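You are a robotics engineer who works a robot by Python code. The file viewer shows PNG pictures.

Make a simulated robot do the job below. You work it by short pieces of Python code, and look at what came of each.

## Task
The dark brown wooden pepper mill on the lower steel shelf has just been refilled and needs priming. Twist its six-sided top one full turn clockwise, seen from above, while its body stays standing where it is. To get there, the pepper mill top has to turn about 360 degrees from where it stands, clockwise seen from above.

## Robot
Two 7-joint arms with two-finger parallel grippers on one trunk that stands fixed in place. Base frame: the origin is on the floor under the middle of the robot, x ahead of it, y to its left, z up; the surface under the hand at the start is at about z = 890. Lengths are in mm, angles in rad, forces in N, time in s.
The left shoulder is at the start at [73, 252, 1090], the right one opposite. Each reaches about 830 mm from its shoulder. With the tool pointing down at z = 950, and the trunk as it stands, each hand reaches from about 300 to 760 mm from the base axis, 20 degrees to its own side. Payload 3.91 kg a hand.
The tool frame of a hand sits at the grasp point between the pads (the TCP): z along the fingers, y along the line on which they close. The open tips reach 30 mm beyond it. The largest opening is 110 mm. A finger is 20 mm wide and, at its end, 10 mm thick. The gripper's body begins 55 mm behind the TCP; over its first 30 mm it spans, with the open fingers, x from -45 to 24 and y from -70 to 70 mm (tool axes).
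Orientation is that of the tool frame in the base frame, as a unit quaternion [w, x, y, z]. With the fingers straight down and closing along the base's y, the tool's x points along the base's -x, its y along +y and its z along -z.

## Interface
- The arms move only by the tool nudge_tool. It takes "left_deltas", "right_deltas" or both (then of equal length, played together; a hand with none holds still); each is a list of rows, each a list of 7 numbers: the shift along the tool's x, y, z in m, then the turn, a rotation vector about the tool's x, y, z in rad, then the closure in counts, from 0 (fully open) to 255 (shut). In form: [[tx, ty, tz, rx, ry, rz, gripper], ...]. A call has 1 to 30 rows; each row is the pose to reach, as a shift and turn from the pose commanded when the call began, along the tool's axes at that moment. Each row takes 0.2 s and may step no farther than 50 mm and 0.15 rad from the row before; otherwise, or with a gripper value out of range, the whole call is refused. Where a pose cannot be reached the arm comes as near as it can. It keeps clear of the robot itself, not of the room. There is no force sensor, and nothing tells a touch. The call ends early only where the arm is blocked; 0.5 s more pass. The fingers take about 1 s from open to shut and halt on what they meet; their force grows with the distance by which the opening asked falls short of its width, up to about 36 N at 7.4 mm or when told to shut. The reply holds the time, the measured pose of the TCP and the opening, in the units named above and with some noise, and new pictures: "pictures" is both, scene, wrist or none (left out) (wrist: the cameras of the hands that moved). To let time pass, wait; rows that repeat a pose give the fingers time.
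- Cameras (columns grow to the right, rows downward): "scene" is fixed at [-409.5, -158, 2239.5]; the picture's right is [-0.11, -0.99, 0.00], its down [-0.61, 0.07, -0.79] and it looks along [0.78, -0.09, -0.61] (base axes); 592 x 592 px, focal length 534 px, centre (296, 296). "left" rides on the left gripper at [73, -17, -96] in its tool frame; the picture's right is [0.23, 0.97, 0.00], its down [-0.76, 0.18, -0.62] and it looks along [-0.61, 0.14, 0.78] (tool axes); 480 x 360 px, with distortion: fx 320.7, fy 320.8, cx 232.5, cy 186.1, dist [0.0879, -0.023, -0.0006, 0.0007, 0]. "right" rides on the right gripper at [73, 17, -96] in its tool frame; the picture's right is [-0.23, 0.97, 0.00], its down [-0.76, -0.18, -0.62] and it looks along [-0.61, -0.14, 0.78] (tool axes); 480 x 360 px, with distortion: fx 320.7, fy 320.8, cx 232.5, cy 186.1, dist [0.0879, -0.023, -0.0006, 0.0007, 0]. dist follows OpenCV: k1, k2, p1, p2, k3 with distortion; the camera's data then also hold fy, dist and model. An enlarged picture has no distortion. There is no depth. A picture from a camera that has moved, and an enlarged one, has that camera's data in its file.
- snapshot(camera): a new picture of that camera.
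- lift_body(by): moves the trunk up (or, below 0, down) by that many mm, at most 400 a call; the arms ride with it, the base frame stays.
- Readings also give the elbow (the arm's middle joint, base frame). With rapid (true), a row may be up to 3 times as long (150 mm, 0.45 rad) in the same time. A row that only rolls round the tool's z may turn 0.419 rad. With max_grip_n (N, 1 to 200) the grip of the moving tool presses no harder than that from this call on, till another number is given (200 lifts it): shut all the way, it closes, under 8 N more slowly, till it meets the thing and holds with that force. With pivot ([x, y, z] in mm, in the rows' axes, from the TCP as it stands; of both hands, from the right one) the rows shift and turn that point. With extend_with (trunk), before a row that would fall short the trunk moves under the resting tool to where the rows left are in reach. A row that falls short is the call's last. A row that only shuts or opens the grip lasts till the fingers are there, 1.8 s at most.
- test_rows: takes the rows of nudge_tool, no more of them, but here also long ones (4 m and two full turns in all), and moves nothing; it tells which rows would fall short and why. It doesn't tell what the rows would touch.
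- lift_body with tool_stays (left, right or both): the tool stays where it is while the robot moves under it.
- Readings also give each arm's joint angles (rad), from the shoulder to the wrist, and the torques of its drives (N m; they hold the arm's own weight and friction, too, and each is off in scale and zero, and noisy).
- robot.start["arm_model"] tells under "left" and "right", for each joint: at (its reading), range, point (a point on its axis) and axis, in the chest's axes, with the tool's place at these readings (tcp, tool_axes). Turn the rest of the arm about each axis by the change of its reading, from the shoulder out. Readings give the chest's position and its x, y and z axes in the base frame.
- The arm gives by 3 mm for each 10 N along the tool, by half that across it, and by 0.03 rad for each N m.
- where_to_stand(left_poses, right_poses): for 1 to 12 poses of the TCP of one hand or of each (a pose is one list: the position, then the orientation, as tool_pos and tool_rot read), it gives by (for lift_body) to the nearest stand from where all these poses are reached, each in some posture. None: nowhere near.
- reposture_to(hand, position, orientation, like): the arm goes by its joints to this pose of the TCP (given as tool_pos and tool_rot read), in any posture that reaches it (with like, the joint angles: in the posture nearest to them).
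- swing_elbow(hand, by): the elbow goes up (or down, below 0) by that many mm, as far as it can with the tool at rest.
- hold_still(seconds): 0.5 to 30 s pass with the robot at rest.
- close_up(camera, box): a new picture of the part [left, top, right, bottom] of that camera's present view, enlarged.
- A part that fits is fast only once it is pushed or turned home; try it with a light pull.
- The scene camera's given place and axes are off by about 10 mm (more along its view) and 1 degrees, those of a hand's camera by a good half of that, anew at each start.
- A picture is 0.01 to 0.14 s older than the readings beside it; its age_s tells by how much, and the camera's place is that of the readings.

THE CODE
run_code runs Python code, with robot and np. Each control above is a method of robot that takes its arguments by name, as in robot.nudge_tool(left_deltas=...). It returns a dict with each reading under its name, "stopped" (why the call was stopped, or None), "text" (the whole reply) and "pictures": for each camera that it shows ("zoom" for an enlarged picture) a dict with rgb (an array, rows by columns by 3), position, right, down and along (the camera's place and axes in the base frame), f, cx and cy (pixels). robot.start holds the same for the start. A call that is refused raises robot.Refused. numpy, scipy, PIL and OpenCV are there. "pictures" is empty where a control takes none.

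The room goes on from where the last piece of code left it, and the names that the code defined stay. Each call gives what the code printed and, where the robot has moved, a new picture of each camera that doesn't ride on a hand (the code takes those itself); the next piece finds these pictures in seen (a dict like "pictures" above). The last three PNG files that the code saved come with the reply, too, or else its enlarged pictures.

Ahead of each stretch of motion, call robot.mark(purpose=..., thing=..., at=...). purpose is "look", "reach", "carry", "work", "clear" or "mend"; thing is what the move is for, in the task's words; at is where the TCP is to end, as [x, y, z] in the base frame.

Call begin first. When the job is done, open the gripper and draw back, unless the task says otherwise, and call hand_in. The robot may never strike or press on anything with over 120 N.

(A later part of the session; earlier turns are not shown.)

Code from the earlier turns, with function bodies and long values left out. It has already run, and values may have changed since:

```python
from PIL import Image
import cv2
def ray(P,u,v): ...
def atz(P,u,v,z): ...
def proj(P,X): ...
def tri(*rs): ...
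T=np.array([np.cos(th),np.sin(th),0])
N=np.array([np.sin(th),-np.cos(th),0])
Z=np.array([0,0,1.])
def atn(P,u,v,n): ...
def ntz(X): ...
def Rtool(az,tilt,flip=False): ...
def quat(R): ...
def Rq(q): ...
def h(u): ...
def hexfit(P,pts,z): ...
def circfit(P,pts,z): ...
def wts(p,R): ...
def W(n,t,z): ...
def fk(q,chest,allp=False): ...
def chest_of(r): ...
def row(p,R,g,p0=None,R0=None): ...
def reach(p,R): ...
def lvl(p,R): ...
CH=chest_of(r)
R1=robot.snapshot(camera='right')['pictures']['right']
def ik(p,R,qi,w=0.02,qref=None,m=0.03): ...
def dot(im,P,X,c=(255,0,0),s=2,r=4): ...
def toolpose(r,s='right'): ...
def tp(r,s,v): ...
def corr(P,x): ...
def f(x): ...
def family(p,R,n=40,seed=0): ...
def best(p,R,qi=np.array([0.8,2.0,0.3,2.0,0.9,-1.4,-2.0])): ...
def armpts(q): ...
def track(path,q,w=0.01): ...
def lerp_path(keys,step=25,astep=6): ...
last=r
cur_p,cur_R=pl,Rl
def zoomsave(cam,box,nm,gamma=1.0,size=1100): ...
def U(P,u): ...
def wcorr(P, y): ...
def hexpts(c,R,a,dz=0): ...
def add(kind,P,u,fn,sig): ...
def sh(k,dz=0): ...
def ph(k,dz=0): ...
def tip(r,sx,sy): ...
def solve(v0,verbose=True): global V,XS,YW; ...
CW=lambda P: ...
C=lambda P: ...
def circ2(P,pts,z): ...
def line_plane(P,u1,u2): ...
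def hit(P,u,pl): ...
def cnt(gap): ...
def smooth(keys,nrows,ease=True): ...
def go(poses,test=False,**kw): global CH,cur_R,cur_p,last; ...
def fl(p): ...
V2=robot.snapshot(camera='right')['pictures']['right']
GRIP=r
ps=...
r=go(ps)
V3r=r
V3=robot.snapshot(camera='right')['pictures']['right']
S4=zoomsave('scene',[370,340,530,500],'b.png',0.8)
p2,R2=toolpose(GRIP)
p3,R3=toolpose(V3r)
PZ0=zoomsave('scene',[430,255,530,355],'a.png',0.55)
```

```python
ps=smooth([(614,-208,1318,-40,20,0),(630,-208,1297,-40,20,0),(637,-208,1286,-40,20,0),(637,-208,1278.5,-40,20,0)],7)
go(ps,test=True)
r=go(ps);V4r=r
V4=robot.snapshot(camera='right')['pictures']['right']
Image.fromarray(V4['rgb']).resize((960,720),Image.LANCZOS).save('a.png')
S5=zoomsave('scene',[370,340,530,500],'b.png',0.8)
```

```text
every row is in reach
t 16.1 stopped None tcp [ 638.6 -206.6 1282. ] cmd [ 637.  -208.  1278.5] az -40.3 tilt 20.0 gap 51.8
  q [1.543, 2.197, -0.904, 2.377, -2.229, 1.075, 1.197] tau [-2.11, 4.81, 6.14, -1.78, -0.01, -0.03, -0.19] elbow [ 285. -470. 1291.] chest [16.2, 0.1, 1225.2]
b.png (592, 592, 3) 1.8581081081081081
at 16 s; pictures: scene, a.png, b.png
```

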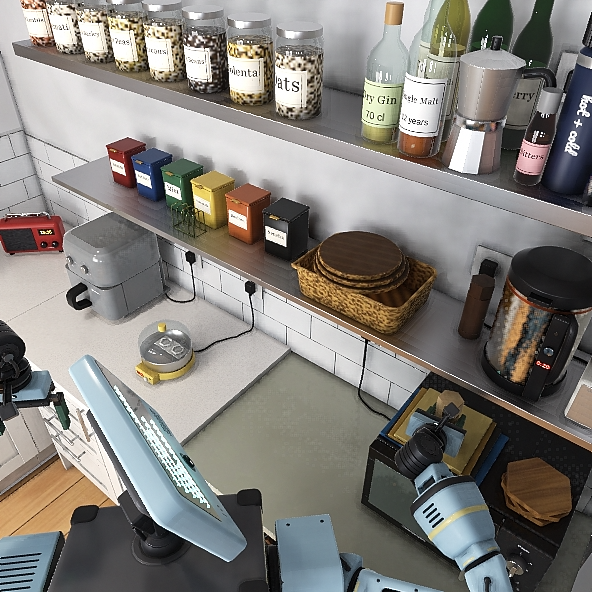

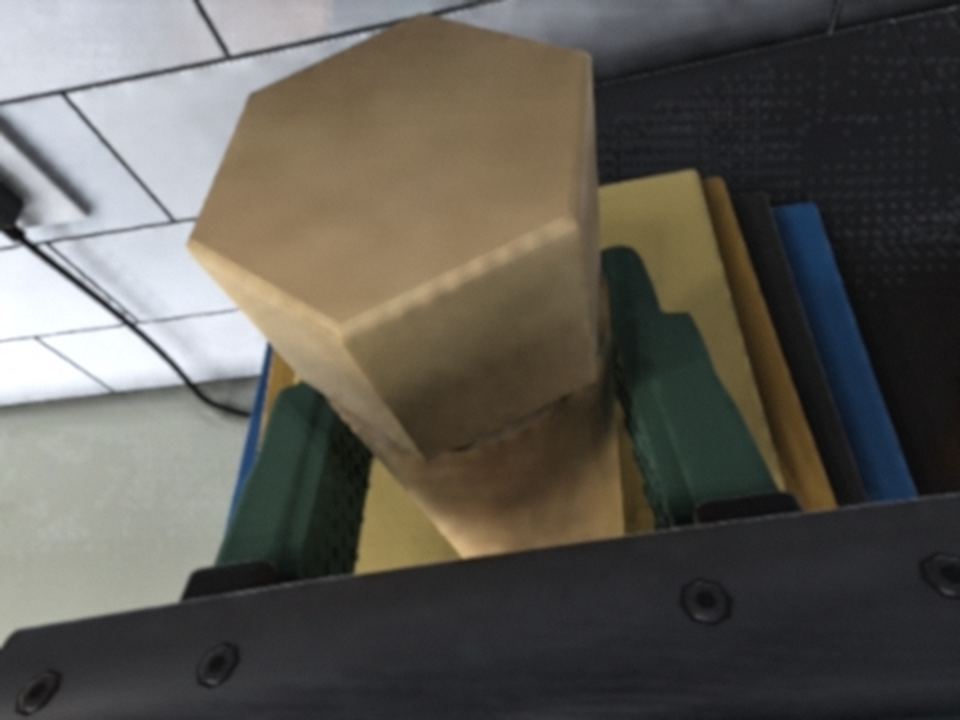

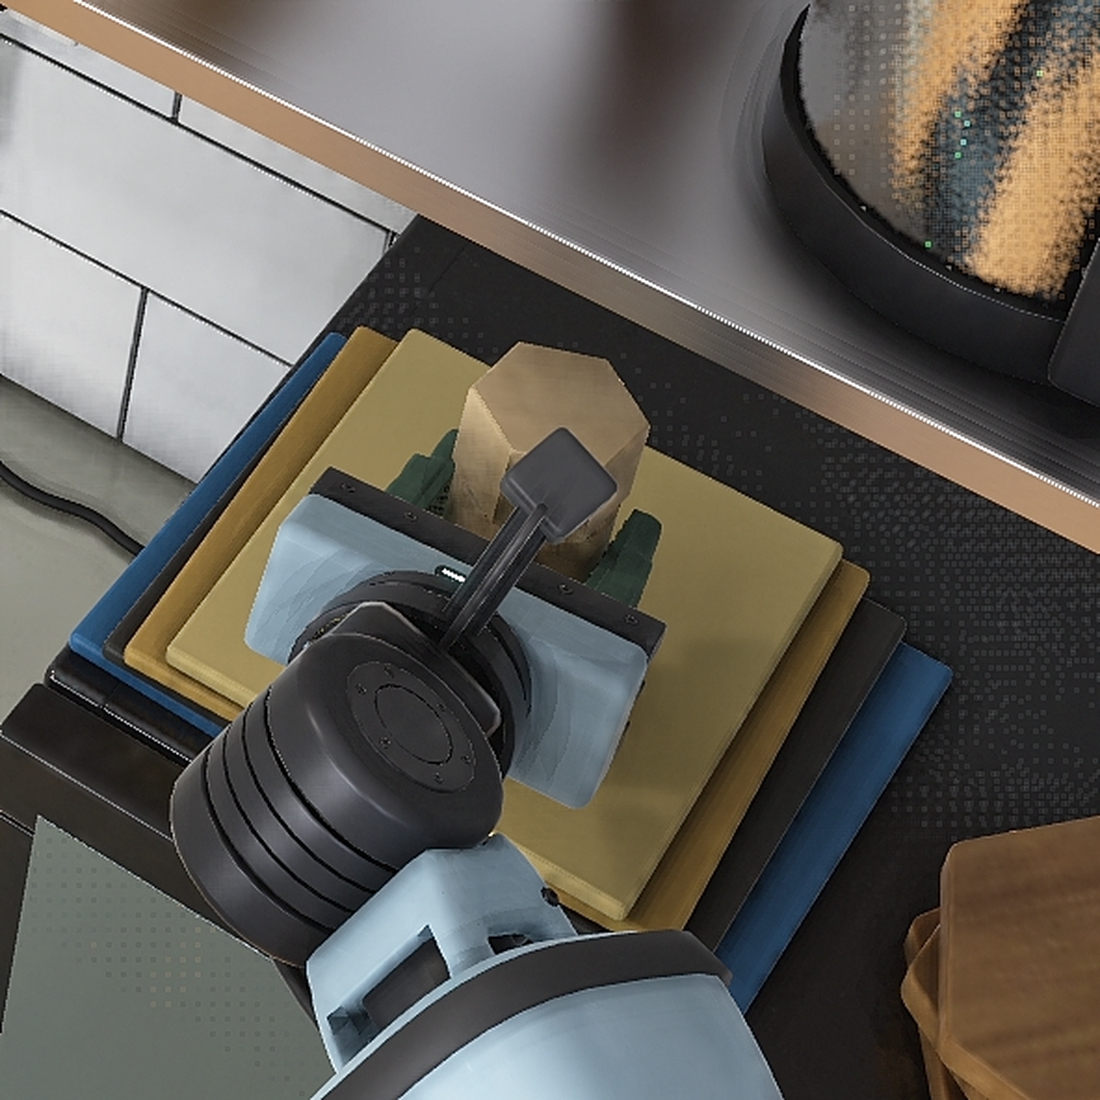

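```python
PARK=last
PEPc=np.array([V['pn'],V['pt']])
def twpose(az,tilt,c=12,z=1525,ctr=None):
    ctr=PEPc if ctr is None else ctr
    R=Rtool(az,tilt);return W(ctr[0],ctr[1],z)-c*R[:,2],R
def boxd(P,lo,hi):
    d=np.maximum(np.array(lo)-P,P-np.array(hi));return np.where((d>0).any(1),np.linalg.norm(np.maximum(d,0),axis=1),d.max(1))
def cyld(P,c,r,z0,z1):
    a=np.linalg.norm(P[:,:2]-c,axis=1)-r;b=np.maximum(z0-P[:,2],P[:,2]-z1)
    return np.where((a>0)|(b>0),np.hypot(np.maximum(a,0),np.maximum(b,0)),np.maximum(a,b))
def clear(q,gap):
    p,R,o=armpts(q)
    o['hand']=np.vstack([o['hand'],p+np.array([[x,y,z] for x in(-24,24) for y in(-54,54) for z in(-55,-75,-95)])@R.T])
    o['fing']=p+np.array([[x,s*(gap/2+(10 if z>5 else 16)),z] for x in(-10,10) for s in(-1,1) for z in(30,20,10,5,-10,-25,-40,-55)])@R.T
    out={}
    for k,P in o.items():
        P=np.column_stack([P@N,P@T,P[:,2]])
        for nm,d in (('kettle',cyld(P,[783,-298],81,1387,1650)),('basket',boxd(P,[675,-36,1387],[885,280,1478])),('rounds',cyld(P,[785,135],118,1470,1512)),('shelf',boxd(P,[658,-900,1368],[920,900,1387])),('plug',boxd(P,[870,-170,1480],[920,-120,1550])),('salt',cyld(P,[645,-206],28,1186,1341))):
            if d.min()<40:out[k+'-'+nm]=round(float(d.min()))
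    return out
# kettle silhouette check from the close picture
for u in ((685,5),(668,230)):
    o,d=ray(CW(V2),*h(u));dd=ntz(d)[:2];dd/=np.linalg.norm(dd);v=np.array([783,-298])-ntz(o)[:2];print('kettle radius',abs(dd[0]*v[1]-dd[1]*v[0]))
for tilt in (8,14):
    q=np.array([0.3,2.3,0.3,1.3,-2.0,1.0,1.0])
    for az in (-40,-45,-50,-55,-70,-85,-90,-95,-100,-105):
        p,R=twpose(az,tilt);q,e,er=ik(p,R,q,w=0.01)
        print(tilt,az,q,round(e,1),ntz(fk(q,CH,True)[2][3]).round(),clear(q,66))
```

```text
kettle radius 81.06163492462974
kettle radius 80.75149673894441
8 -40 [ 0.39   2.143  0.273  1.371 -1.967  0.873  0.825] 0.0 [ 403. -343. 1409.] {'hand-kettle': 2, 'fing-kettle': 5, 'fing-plug': 37}
8 -45 [ 0.356  2.185  0.264  1.376 -2.03   0.928  0.938] 0.0 [ 401. -334. 1419.] {'hand-kettle': 8, 'fing-kettle': 8, 'fing-plug': 33}
8 -50 [ 0.316  2.229  0.258  1.372 -2.074  0.987  1.033] 0.0 [ 400. -322. 1430.] {'hand-kettle': 15, 'fing-kettle': 11, 'fing-plug': 29}
8 -55 [ 0.271  2.274  0.254  1.358 -2.101  1.048  1.113] 0.0 [ 400. -308. 1440.] {'hand-kettle': 22, 'fing-kettle': 12, 'fing-plug': 26}
8 -70 [ 0.116  2.408  0.248  1.255 -2.111  1.234  1.276] 0.0 [ 406. -259. 1463.] {'fing-kettle': 16, 'fing-plug': 17}
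8 -85 [-0.071  2.527  0.251  1.052 -2.065  1.406  1.339] 0.0 [ 421. -199. 1468.] {'wrist-basket': 27, 'hand-basket': 27, 'fing-kettle': 14, 'fing-plug': 10}
8 -90 [-0.153  2.536  0.317  0.956 -2.1    1.485  1.322] 0.0 [ 433. -182. 1460.] {'forearm-basket': 29, 'wrist-basket': 27, 'wrist-rounds': 32, 'hand-basket': 23, 'fing-kettle': 15, 'fing-plug': 8}
8 -95 [-0.25   2.536  0.429  0.839 -2.179  1.567  1.286] 0.0 [ 447. -164. 1447.] {'forearm-basket': 9, 'wrist-basket': 27, 'wrist-rounds': 21, 'hand-basket': 21, 'hand-rounds': 39, 'fing-kettle': 16, 'fing-plug': 7}
8 -100 [-0.374  2.536  0.615  0.688 -2.326  1.643  1.222] 0.0 [ 463. -143. 1428.] {'forearm-basket': -6, 'wrist-basket': 27, 'wrist-rounds': 5, 'hand-basket': 20, 'hand-rounds': 31, 'fing-kettle': 17, 'fing-plug': 6}
8 -105 [-0.591  2.536  1.188  0.475 -2.832  1.706  1.069] 0.7 [ 483. -111. 1396.] {'forearm-basket': -15, 'forearm-rounds': 30, 'wrist-basket': 27, 'wrist-rounds': 3, 'hand-basket': 19, 'hand-rounds': 25, 'fing-kettle': 19, 'fing-plug': 6}
14 -40 [ 0.327  2.176  0.338  1.277 -1.816  0.95   0.701] 0.0 [ 405. -330. 1418.] {'hand-kettle': 1, 'fing-kettle': 5, 'fing-plug': 36}
14 -45 [ 0.301  2.219  0.318  1.282 -1.873  0.99   0.813] 0.0 [ 403. -321. 1428.] {'hand-kettle': 7, 'fing-kettle': 8, 'fing-plug': 32}
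14 -50 [ 0.269  2.262  0.303  1.278 -1.915  1.035  0.911] 0.0 [ 402. -309. 1438.] {'hand-kettle': 13, 'fing-kettle': 11, 'fing-plug': 29}
14 -55 [ 0.23   2.307  0.292  1.263 -1.943  1.085  0.995] 0.0 [ 401. -296. 1447.] {'hand-kettle': 20, 'fing-kettle': 12, 'fing-plug': 25}
14 -70 [ 0.086  2.437  0.27   1.157 -1.964  1.247  1.173] 0.0 [ 406. -247. 1467.] {'fing-kettle': 15, 'fing-plug': 16}
14 -85 [-0.107  2.536  0.307  0.942 -1.968  1.427  1.238] 0.0 [ 425. -190. 1466.] {'hand-basket': 37, 'fing-kettle': 14, 'fing-plug': 9}
14 -90 [-0.2    2.536  0.415  0.835 -2.048  1.516  1.219] 0.0 [ 439. -173. 1455.] {'forearm-basket': 23, 'hand-basket': 35, 'fing-kettle': 14, 'fing-plug': 8}
14 -95 [-0.316  2.536  0.585  0.699 -2.185  1.601  1.174] 0.0 [ 455. -152. 1439.] {'forearm-basket': 10, 'wrist-rounds': 32, 'hand-basket': 33, 'fing-kettle': 15, 'fing-plug': 7}
14 -100 [-0.509  2.536  1.055  0.498 -2.595  1.684  1.055] 0.1 [ 474. -122. 1411.] {'forearm-basket': -2, 'wrist-rounds': 25, 'hand-basket': 33, 'fing-kettle': 17, 'fing-plug': 6}
14 -105 [-0.585  2.536  1.281  0.459 -2.832  1.74   1.033] 8.7 [ 481. -112. 1400.] {'forearm-basket': -9, 'forearm-rounds': 35, 'wrist-rounds': 17, 'hand-basket': 27, 'hand-rounds': 35, 'fing-kettle': 15, 'fing-plug': 11}
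at 16 s; pictures: none, as the robot has not moved
```

```python
robot.mark(purpose='clear',thing='salt mill',at=fl(W(603,-206,1310)))
r=go([(cur_p,cur_R,cnt(76))])
pg,Rg=twpose(-47,12);g=ntz(pg)
ps=smooth([(637,-208,1278.5,-40,20,76),(606,-209,1305,-40,20,76),(599,-204,1372,-42,18,76),(622,-176,1468,-46,14,72),(700,-157,1522,-47,12,68),(g[0],g[1],g[2],-47,12,68)],18)
for p,R,g in ps:print(ntz(p).round(),end=' ')
go(ps,test=True)
robot.mark(purpose='reach',thing='pepper mill top',at=fl(pg))
r=go(ps);V5r=r
V5=robot.snapshot(camera='right')['pictures']['right']
Image.fromarray((255*(V5['rgb']/255.)**0.7).astype(np.uint8)).resize((960,720),Image.LANCZOS).save('a.png')
S6=zoomsave('scene',[430,255,530,355],'b.png',0.55)
```

```text
t 16.6 stopped None tcp [ 638.  -206.1 1279.6] cmd [ 637.  -208.  1278.5] az -40.1 tilt 20.0 gap 75.5
  q [1.545, 2.199, -0.911, 2.381, -2.234, 1.072, 1.203] tau [-0.95, 5.16, 7.73, -2.47, -0.77, -0.24, -0.1] elbow [ 286. -473. 1294.] chest [16.6, -0.2, 1225.0]
[ 628. -208. 1283.] [ 616. -209. 1292.] [ 606. -209. 1305.] [ 603. -208. 1323.] [ 600. -206. 1348.] [ 599. -204. 1376.] [ 602. -197. 1404.] [ 609. -188. 1434.] [ 619. -178. 1461.] [ 634. -170. 1484.] [ 660. -162. 1506.] [ 689. -157. 1520.] [ 715. -157. 1524.] [ 740. -157. 1525.] [ 763. -158. 1527.] [ 782. -158. 1527.] [ 796. -159. 1527.] [ 806. -159. 1527.] every row is in reach
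t 20.6 stopped None tcp [ 806.  -162.4 1526.5] cmd [ 805.9 -159.5 1527.5] az -46.8 tilt 12.2 gap 68.2
  q [0.321, 2.244, 0.248, 1.316, -1.915, 0.96, 0.901] tau [8.8, 15.14, 7.31, -3.51, -0.54, -0.58, -0.12] elbow [ 397. -321. 1433.] chest [16.4, -0.2, 1225.4]
b.png (592, 592, 3) 1.8581081081081081
at 21 s; pictures: scene, a.png, b.png
```

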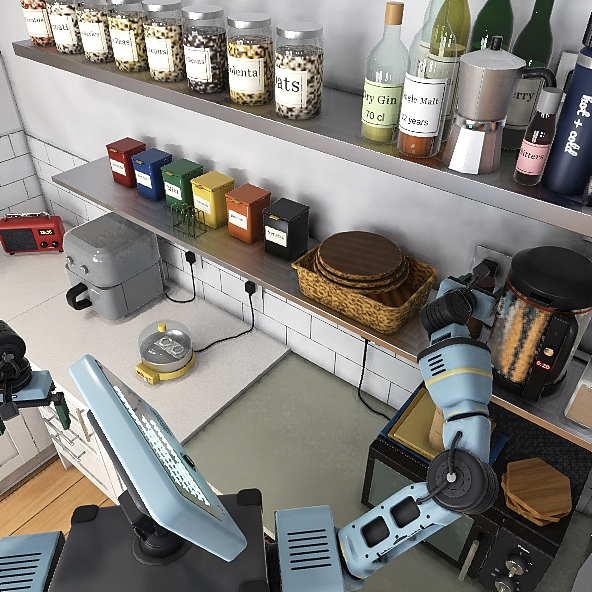

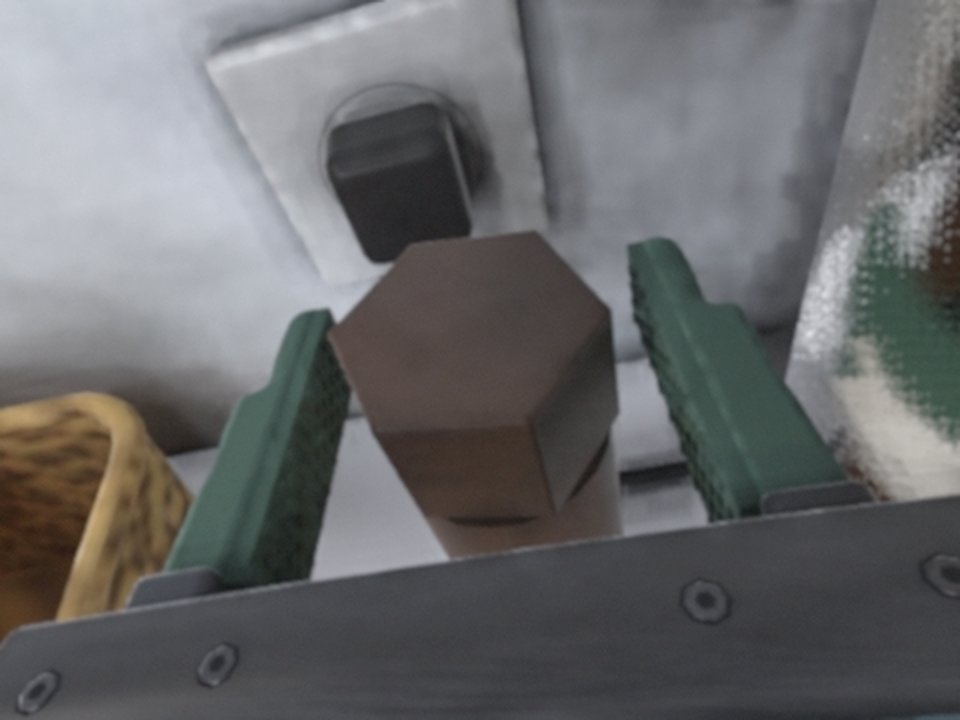

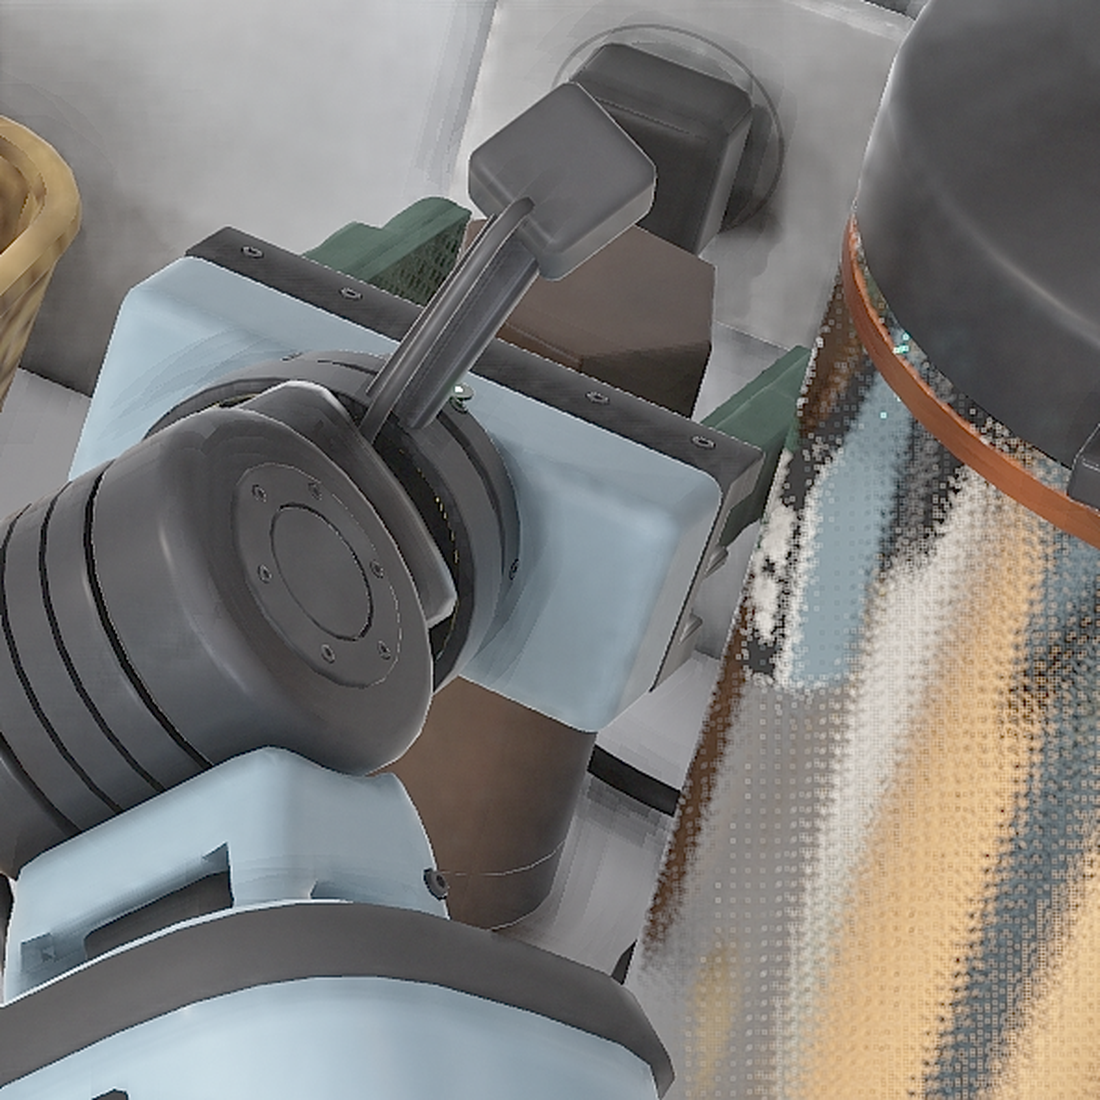

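```python
for k,u in enumerate([(329,336),(408,243),(536,231),(610,310),(531,420),(376,431)]):add('w',V5,h(u),ph(k),1.0)
for k,u in ((3,(619,410)),(4,(556,512)),(5,(425,516))):add('w',V5,h(u),ph(k,1),1.5)
add('w',V5,h((628,246)),tip(V5r,1,1),1.2);add('w',V5,h((329,308)),tip(V5r,1,-1),1.2)
add('s',S6,U(S6,(471,210)),tip(V5r,1,-1),1.5);add('s',S6,U(S6,(797,346)),tip(V5r,1,1),1.5)
solve(dict(V),False)
p,R=toolpose(V5r);print('pepper axis in tool frame',R.T@(W(V['pn'],V['pt'],1524)-p))
from scipy.ndimage import map_coordinates,gaussian_filter
from scipy.optimize import minimize
def projv(P,X):
    X=X-P['position'];w=X@P['along'];x,y=X@P['right']/w,X@P['down']/w
    if P.get('dist') is not None:
        k1,k2,p1,p2,k3=P['dist']; r2=x*x+y*y; k=1+k1*r2+k2*r2*r2
        return np.column_stack([P['cx']+P['f']*(x*k+2*p1*x*y+p2*(r2+2*x*x)),P['cy']+P['fy']*(y*k+p1*(r2+2*y*y)+2*p2*x*y)])
    return np.column_stack([P['cx']+P['f']*x,P['cy']+P['f']*y])
def hexmeas(P,a0,c0=None,save=None,span=30):
    Q=CW(P) if abs(P['position'][2]-2239.5)>5 else C(P)
    img=np.log(gaussian_filter(P['rgb'].astype(float),(0.7,0.7,0))+12)
    c0=PEPc if c0 is None else c0
    s=np.linspace(.12,.88,14)[:,None];dl=1.2*max(1,P['f']/1500)
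    def score(x):
        H=projv(Q,hexpts([x[0],x[1],V['zp']],V['R'],x[2]));tot=0
        for k in range(6):
            a,b=H[k],H[(k+1)%6];d=(b-a)/np.linalg.norm(b-a);n=np.array([-d[1],d[0]]);p=a+s*(b-a)
            g=np.array([map_coordinates(img[...,c],(p+dl*n).T[::-1],order=1)-map_coordinates(img[...,c],(p-dl*n).T[::-1],order=1) for c in range(3)])
            tot+=np.mean(np.linalg.norm(g,axis=0)**0.6)
        return -tot
    cand=sorted(((score([c0[0]+i,c0[1]+j,a0+k]),c0[0]+i,c0[1]+j,a0+k) for i in(-4,-2,0,2,4) for j in(-4,-2,0,2,4) for k in np.arange(-span,span,4)))[:5]
    bst=min((minimize(score,c[1:],method='Nelder-Mead',options=dict(initial_simplex=np.array(c[1:])+np.vstack([np.zeros(3),np.diag([1,1,2])]),xatol=.05,fatol=1e-4)) for c in cand),key=lambda r:r.fun)
    x=bst.x
    if save:
        im=cv2.resize((255*(P['rgb']/255.)**0.7).astype(np.uint8),None,fx=2,fy=2,interpolation=cv2.INTER_CUBIC).copy()
        for X in hexpts([x[0],x[1],V['zp']],V['R'],x[2]):dot(im,Q,X,r=3)
        Image.fromarray(im).save(save)
    return x,-bst.fun
PEPc=np.array([V['pn'],V['pt']])
print(hexmeas(V5,35,save='a.png'))
```

```text
scene [-12.247  -2.761 -12.812] [-0.573 -0.046 -0.239] wrist [-3.185 -6.108 -5.943] [-0.092 -0.383 -0.058]
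{'sn': (727.6, 0.5), 'st': (-163.4, 0.2), 'zt': (1539.1, 0.5), 'sa': (63.4, 0.2), 'pn': (816.9, 0.6), 'pt': (-160.0, 0.2), 'zp': (1538.8, 0.6), 'pa': (35.6, 0.3), 'R': (27.7, 0.1), 'H': (34.1, 0.2), 'xw': (9.7, 0.2)}
rms 1.1252681432726146
pepper axis in tool frame [-0.173 -2.744 11.015]
(array([ 817.662, -159.795,   33.977]), np.float64(3.7277741391976633))
at 21 s; pictures: a.png
```

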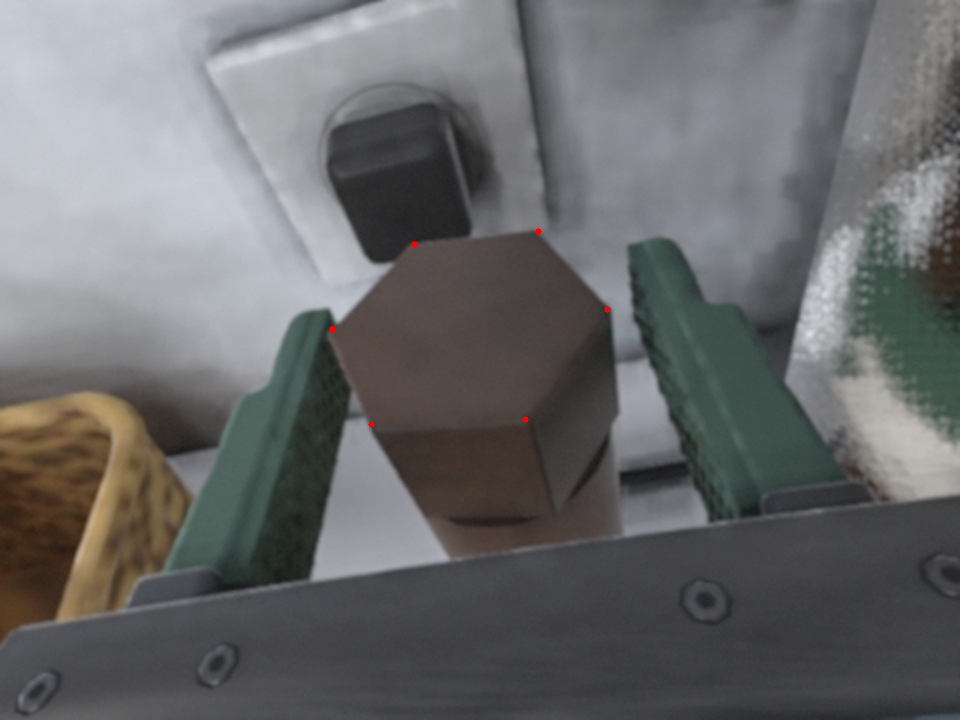

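```python
TILT=12;ZG=1526
def tw(az,g,dz=0,off=(0,0)):
    p,R=twpose(az,TILT,z=ZG+dz,ctr=PEPc+np.array(off));return p,R,g
robot.mark(purpose='reach',thing='pepper mill top',at=fl(tw(-47,0)[0]))
r=go([tw(-47,cnt(62),off=(0,2)),tw(-47,255,off=(0,2)),tw(-47,255,off=(0,2)),tw(-47,255,off=(0,2))],max_grip_n=20)
G1=robot.snapshot(camera='right')['pictures']['right']
print(hexmeas(G1,35,save='a.png'))
```

```text
t 22.1 stopped None tcp [ 804.6 -159.4 1527.2] cmd [ 805.1 -157.6 1528.5] az -46.7 tilt 12.1 gap 54.5
  q [0.318, 2.25, 0.251, 1.314, -1.911, 0.962, 0.904] tau [8.83, 14.97, 6.99, -3.39, -0.57, -0.6, -0.08] elbow [ 395. -318. 1436.] chest [16.2, -0.1, 1225.4]
(array([ 816.933, -157.614,   34.124]), np.float64(3.929175826524951))
at 22 s; pictures: scene, a.png
```

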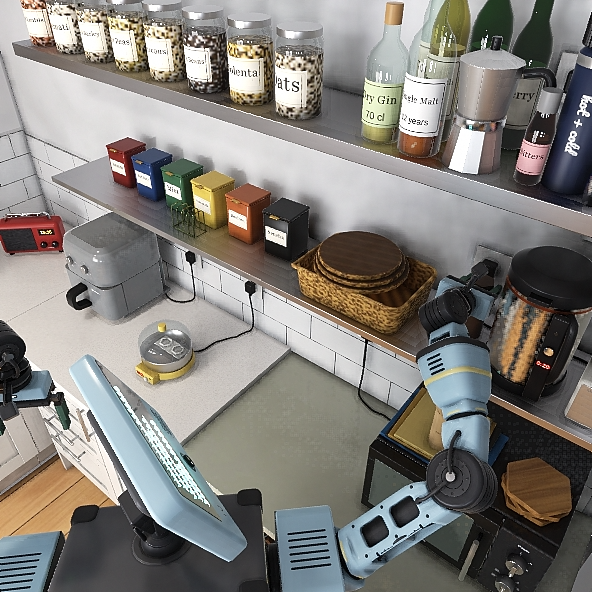

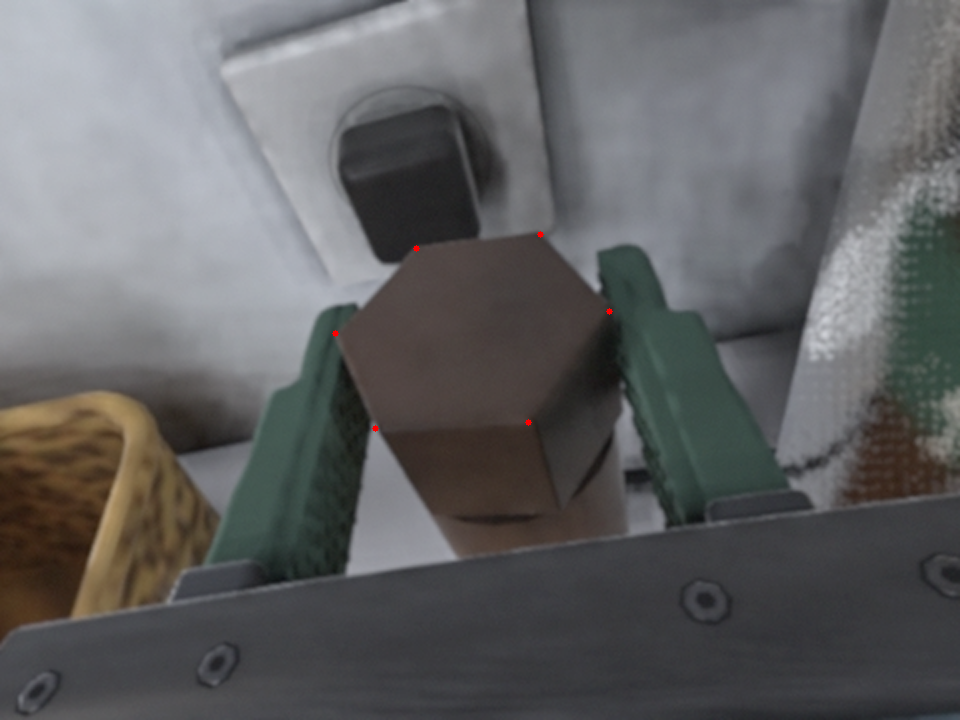

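```python
S7=zoomsave('scene',[430,255,530,355],'c.png',0.55)
robot.mark(purpose='work',thing='pepper mill top',at=fl(tw(-87,0)[0]))
r=go([tw(-47.5,255,-3,(0,1.5)),tw(-52,255,-4.5,(0,1.5)),tw(-58,255,-4.5,(0,1)),tw(-64,255,-4.5,(0,1)),tw(-67,255,-4.5,(0,1))])
G2=robot.snapshot(camera='right')['pictures']['right']
print(hexmeas(G2,15,save='a.png'))
S8=zoomsave('scene',[430,255,530,355],'b.png',0.55)
```

```text
c.png (592, 592, 3) 1.8581081081081081
t 23.7 stopped None tcp [ 804.3 -155.1 1529. ] cmd [ 806.  -154.6 1524. ] az -66.9 tilt 11.6 gap 54.7
  q [0.122, 2.374, 0.309, 1.236, -2.059, 1.236, 1.178] tau [6.88, 11.19, 4.69, -2.15, 0.7, -0.16, 0.07] elbow [ 405. -267. 1457.] chest [14.0, -1.1, 1225.9]
(array([ 813.453, -156.612,   15.541]), np.float64(4.1504098106912695))
b.png (592, 592, 3) 1.8581081081081081
at 24 s; pictures: scene, c.png, a.png, b.png
```

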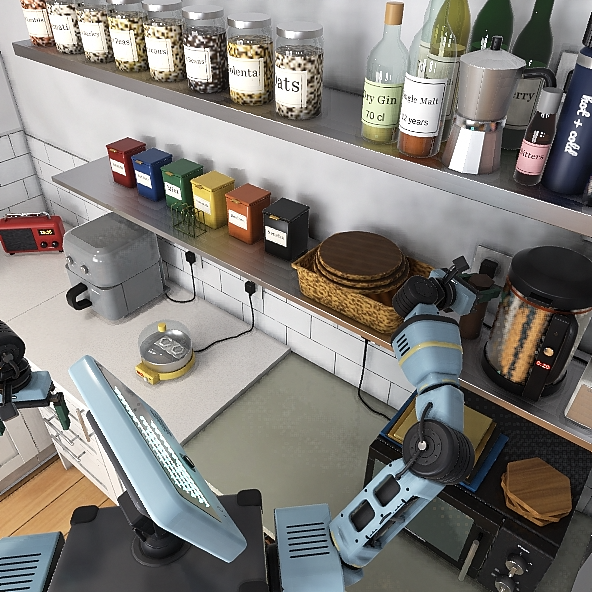

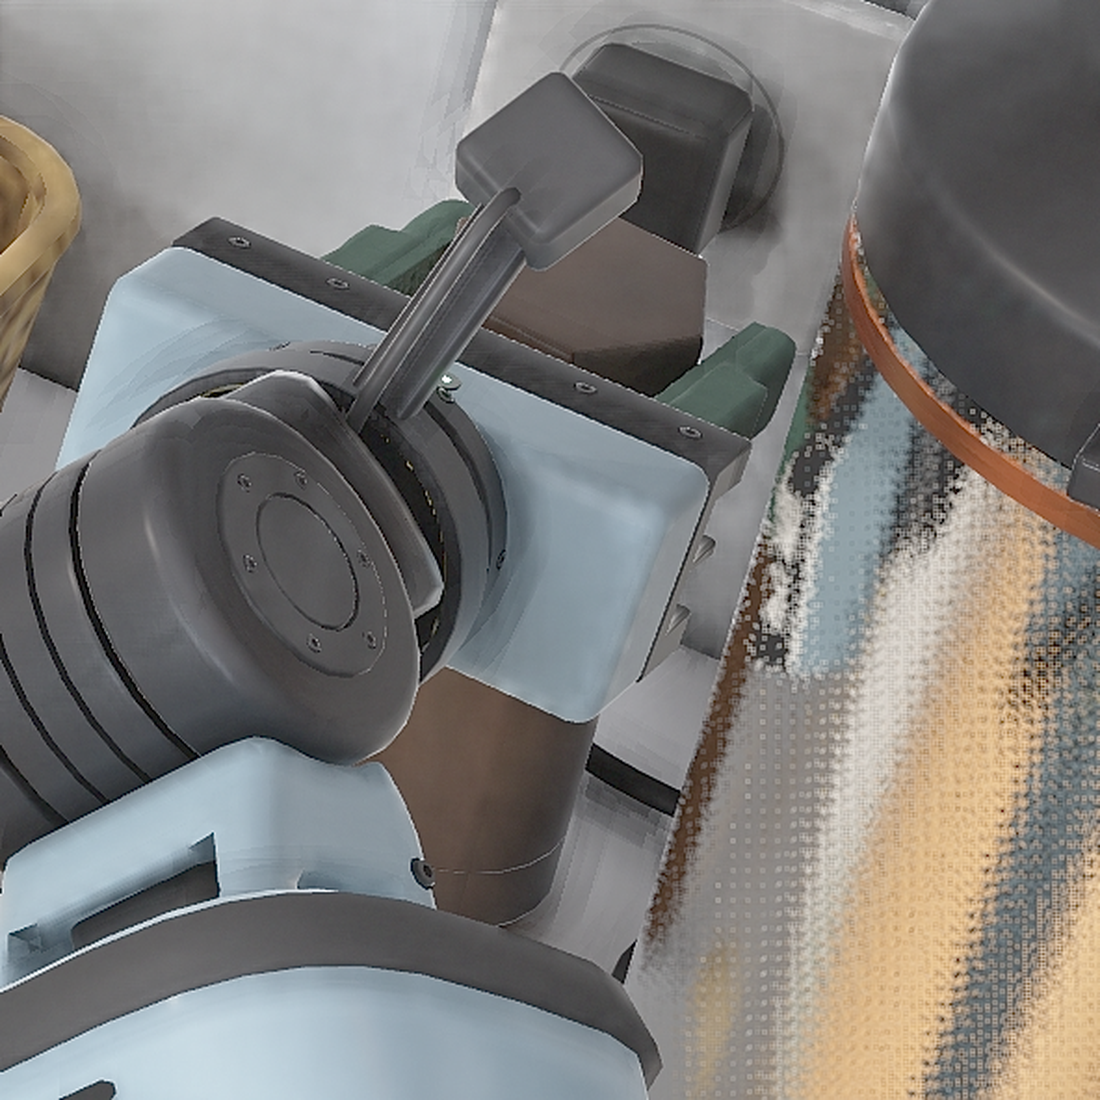

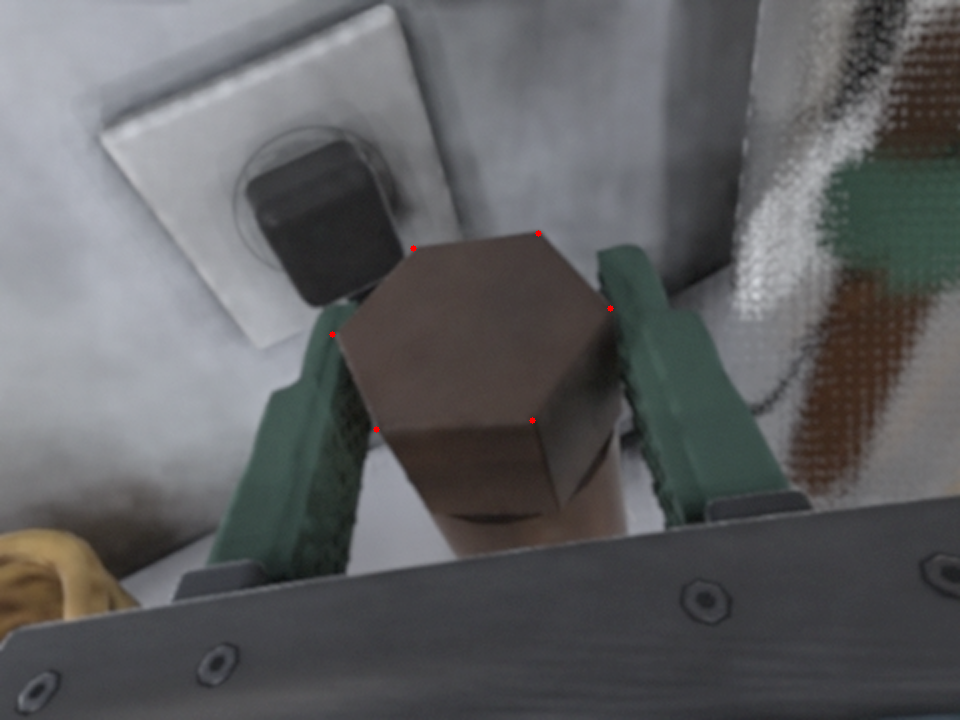

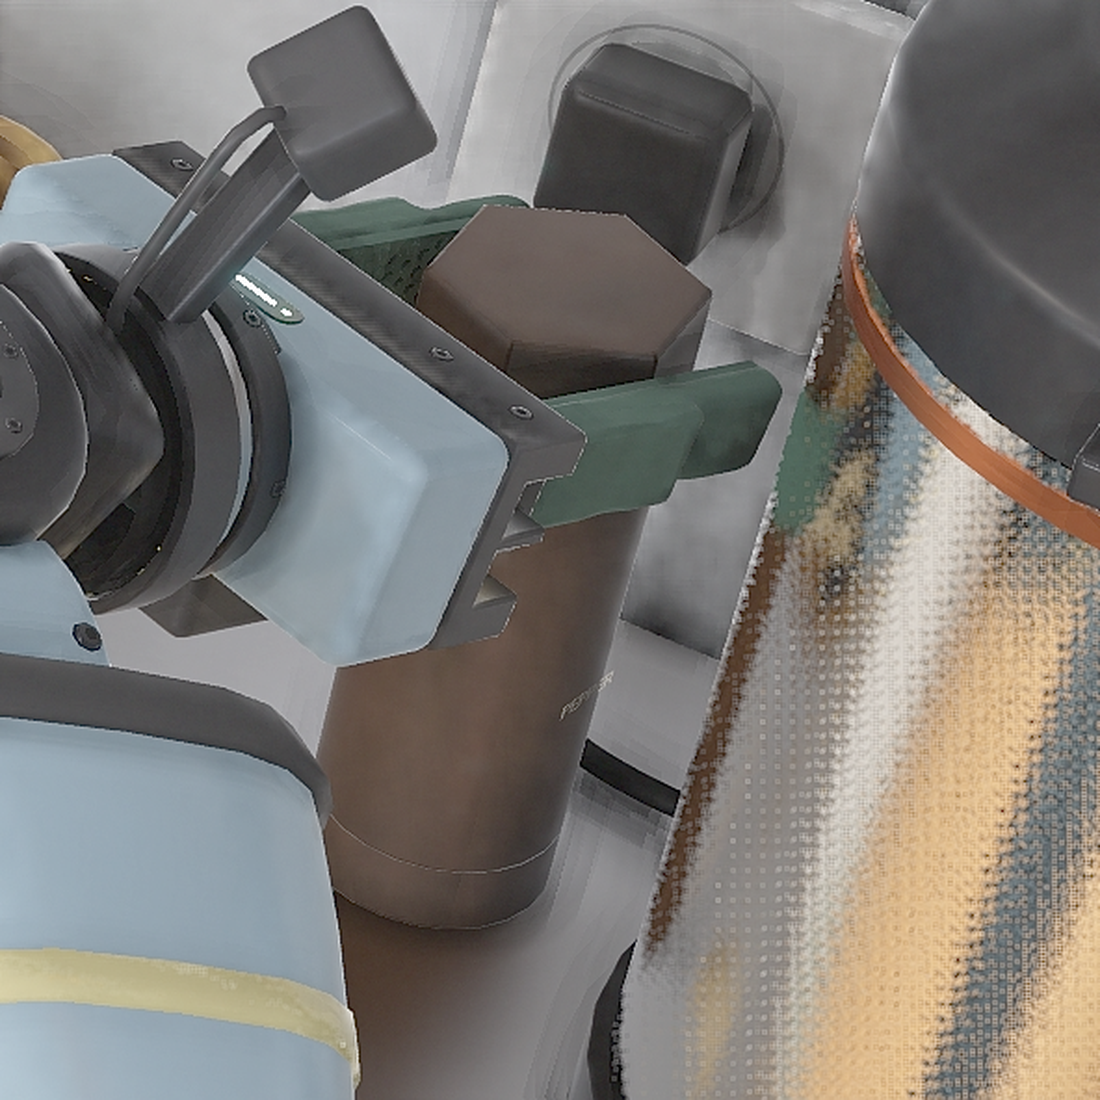

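```python
PEPc=np.array([817.5,-161.7])
ps=[tw(-70,255,-4,(0,1)),tw(-75,255,-4),tw(-81,255,-4),tw(-85.5,255,-3.5),tw(-87,255,-1.5)]
go(ps,test=True)
r=go(ps)
G3=robot.snapshot(camera='right')['pictures']['right']
print(hexmeas(G3,-5,save='a.png'))
S9=zoomsave('scene',[430,255,530,355],'b.png',0.55)
S10=zoomsave('scene',[330,230,500,400],'c.png',0.8)
print(clear(np.array(r['right_joint angles']),66))
```

```text
every row is in reach
t 25.1 stopped None tcp [ 808.4 -151.9 1527.1] cmd [ 808.8 -153.8 1527. ] az -87.0 tilt 11.9 gap 54.5
  q [-0.173, 2.459, 0.504, 0.948, -2.18, 1.524, 1.232] tau [14.24, 9.92, 4.14, -3.4, -0.65, -0.36, -0.03] elbow [ 443. -197. 1451.] chest [14.4, 0.0, 1227.5]
(array([ 814.533, -157.97 ,   -5.227]), np.float64(3.866757693018018))
b.png (592, 592, 3) 1.8581081081081081
c.png (592, 592, 3) 1.8581081081081081
{'forearm-basket': 32, 'hand-basket': 33, 'fing-kettle': 13, 'fing-plug': 9}
at 25 s; pictures: scene, a.png, b.png, c.png
```

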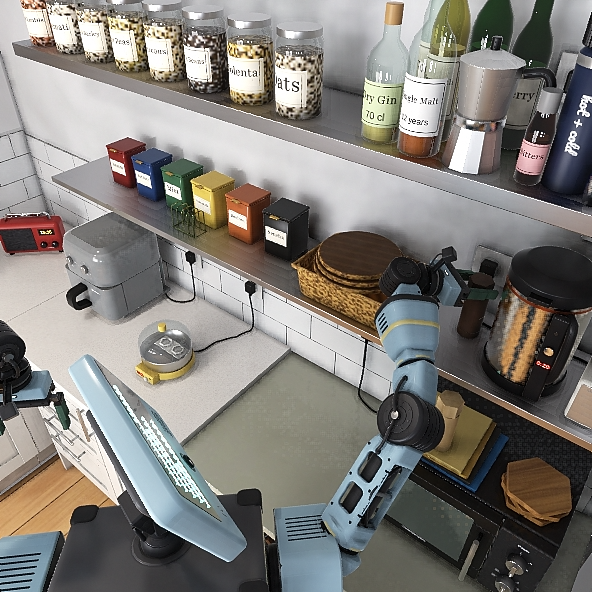

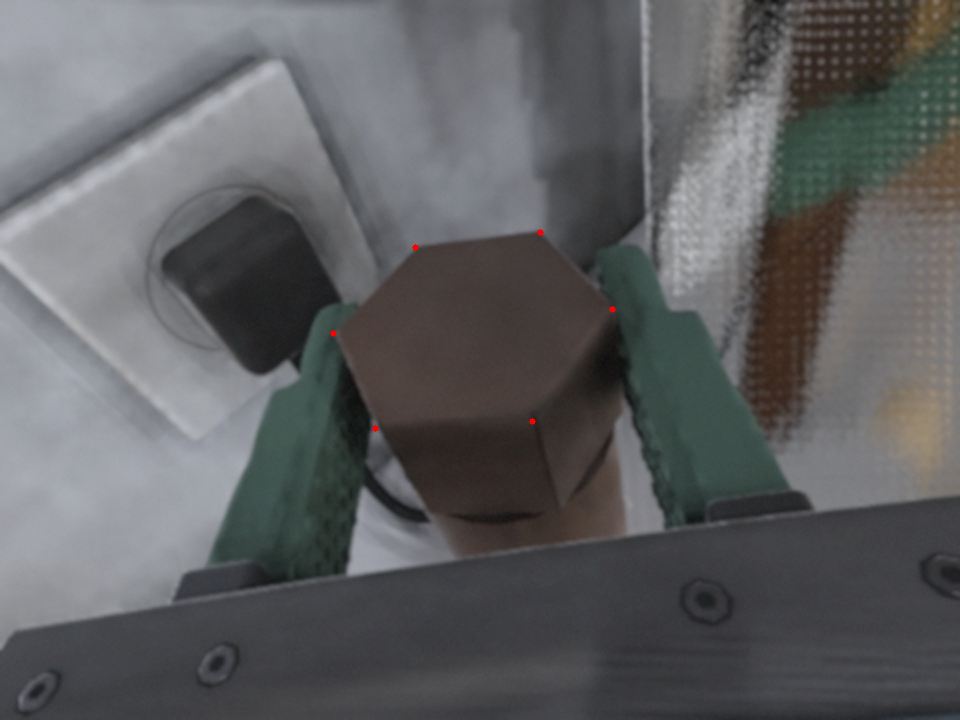

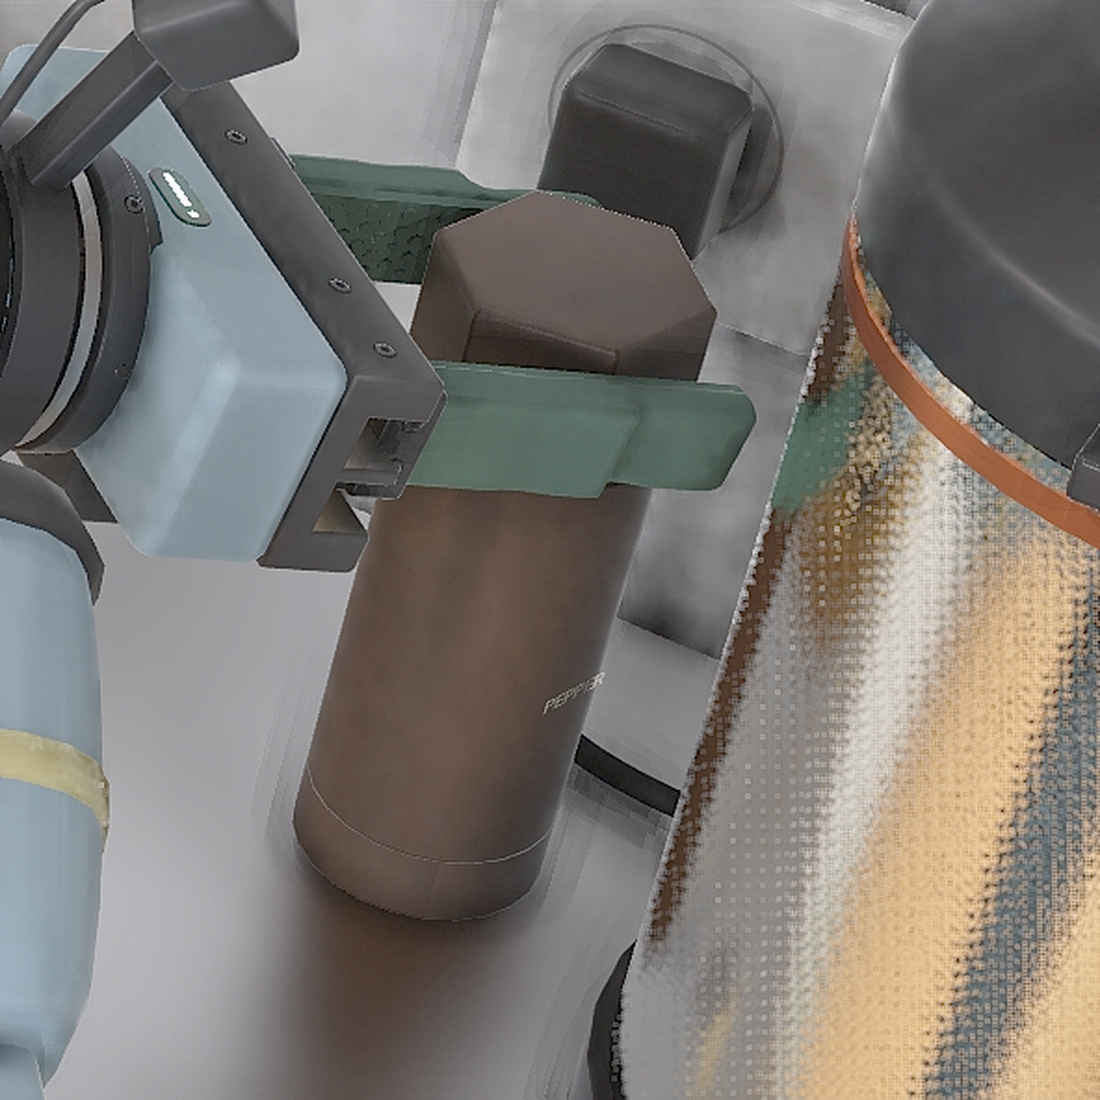

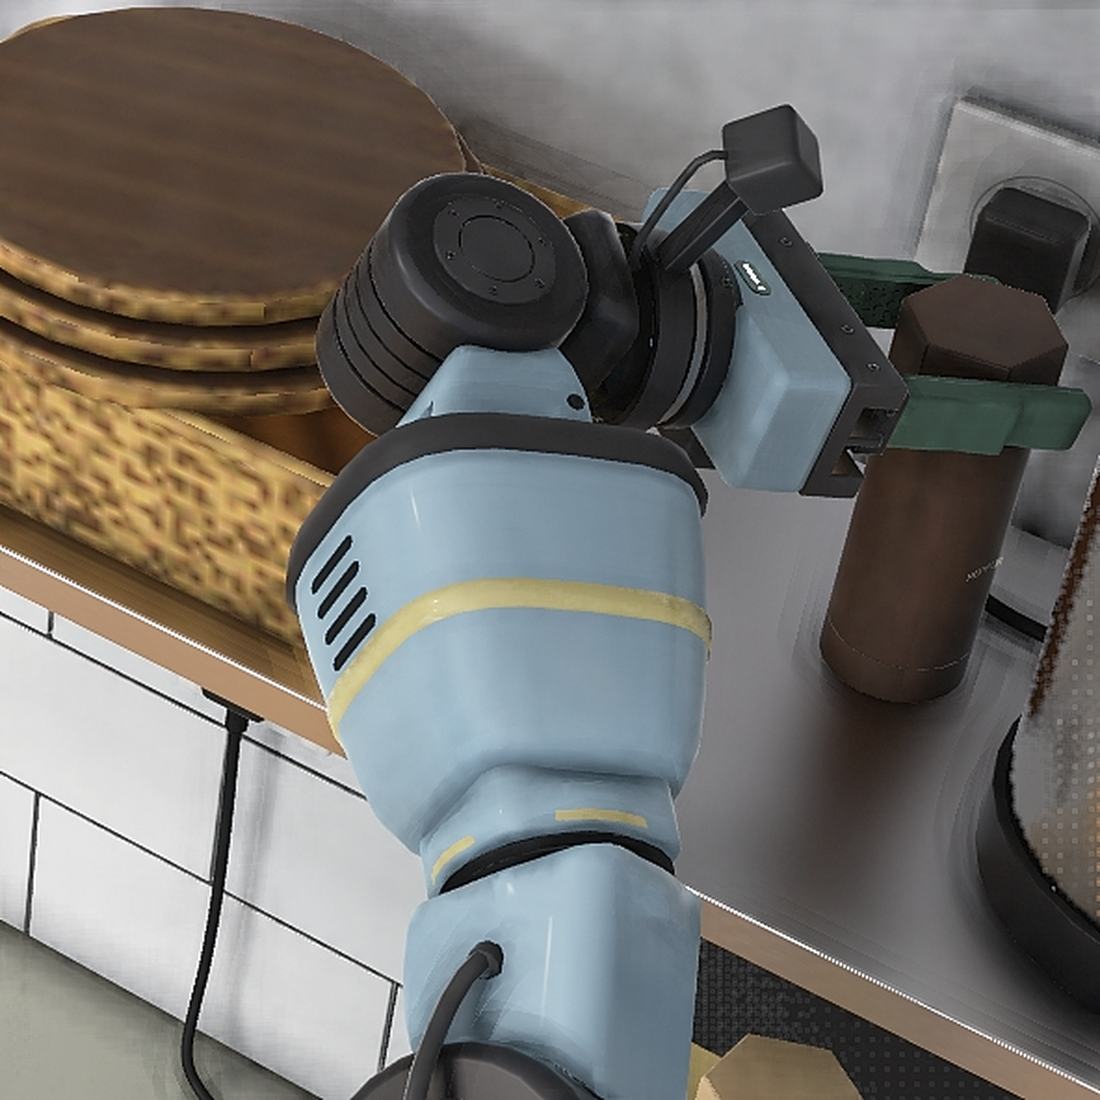

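```python
def bodyfit(P,c0):
    Q=C(P);img=np.log(gaussian_filter(P['rgb'].astype(float),(0.8,0.8,0))+12)
    # base rim (front half) and both side silhouettes low on the body
    def score(x):
        c=W(x[0],x[1],1386.5);v=Q['position']-c;a0=np.arctan2(v[1],v[0]);tot=0
        ang=a0+np.radians(np.linspace(-75,75,30));e=np.column_stack([np.cos(ang),np.sin(ang),0*ang])
        A=[c+25.3*e];B=[c+26.5*e]
        for sg in(-1,1):
            e1=np.array([np.cos(a0+sg*np.pi/2),np.sin(a0+sg*np.pi/2),0]);zz=np.linspace(3,25,10)[:,None]*Z
            A.append(c+25.4*e1+zz);B.append(c+26.5*e1+zz)
        a,b=projv(Q,np.vstack(A)),projv(Q,np.vstack(B))
        g=np.array([map_coordinates(img[...,k],b.T[::-1],order=1)-map_coordinates(img[...,k],a.T[::-1],order=1) for k in range(3)])
        return -np.mean(np.linalg.norm(g,axis=0)**0.6)
    cand=min((score([c0[0]+i,c0[1]+j]),c0[0]+i,c0[1]+j) for i in np.arange(-8,8.1,1) for j in np.arange(-8,8.1,.7))
    return minimize(score,cand[1:],method='Nelder-Mead',options=dict(initial_simplex=np.array(cand[1:])+np.array([[0,0],[.5,0],[0,.5]]),xatol=.02)).x
def unwrap(P,cb,ct):
    Q=C(P);ang=np.radians(np.arange(-220,-90,0.25));zz=np.arange(1455,1415,-0.12)
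    a,z=np.meshgrid(ang,zz);f=(z-1386.5)/152
    n=cb[0]+(ct[0]-cb[0])*f;t=cb[1]+(ct[1]-cb[1])*f
    X=n[...,None]*N+t[...,None]*T+np.stack([25.9*np.cos(a),25.9*np.sin(a),z],-1)
    u=projv(Q,X.reshape(-1,3)).reshape(*a.shape,2).astype(np.float32)
    return cv2.remap(P['rgb'],u[...,0],u[...,1],cv2.INTER_CUBIC)
ims=[]
for nm,P,a0 in (('start',PZ0,35),('20deg',S8,15),('40deg',S9,-5)):
    x,_=hexmeas(P,a0,span=12);cb=bodyfit(P,x[:2]);print(nm,'top',x,'base',cb)
    u=unwrap(P,cb,x[:2]);u=(255*(u/255.)**0.6).astype(np.uint8).copy()
    for k in range(0,520,40):cv2.line(u,(k,0),(k,12),(255,0,0));cv2.putText(u,str(-220+k//4),(k,24),0,0.35,(255,255,0))
    ims.append(u)
Image.fromarray(np.vstack(ims)).save('a.png')
```

```text
start top [ 817.36  -160.138   36.51 ] base [ 817.679 -160.003]
20deg top [ 815.141 -156.725   12.801] base [ 817.477 -158.287]
40deg top [ 820.246 -156.42    -7.238] base [ 819.404 -156.199]
at 25 s; pictures: a.png
```

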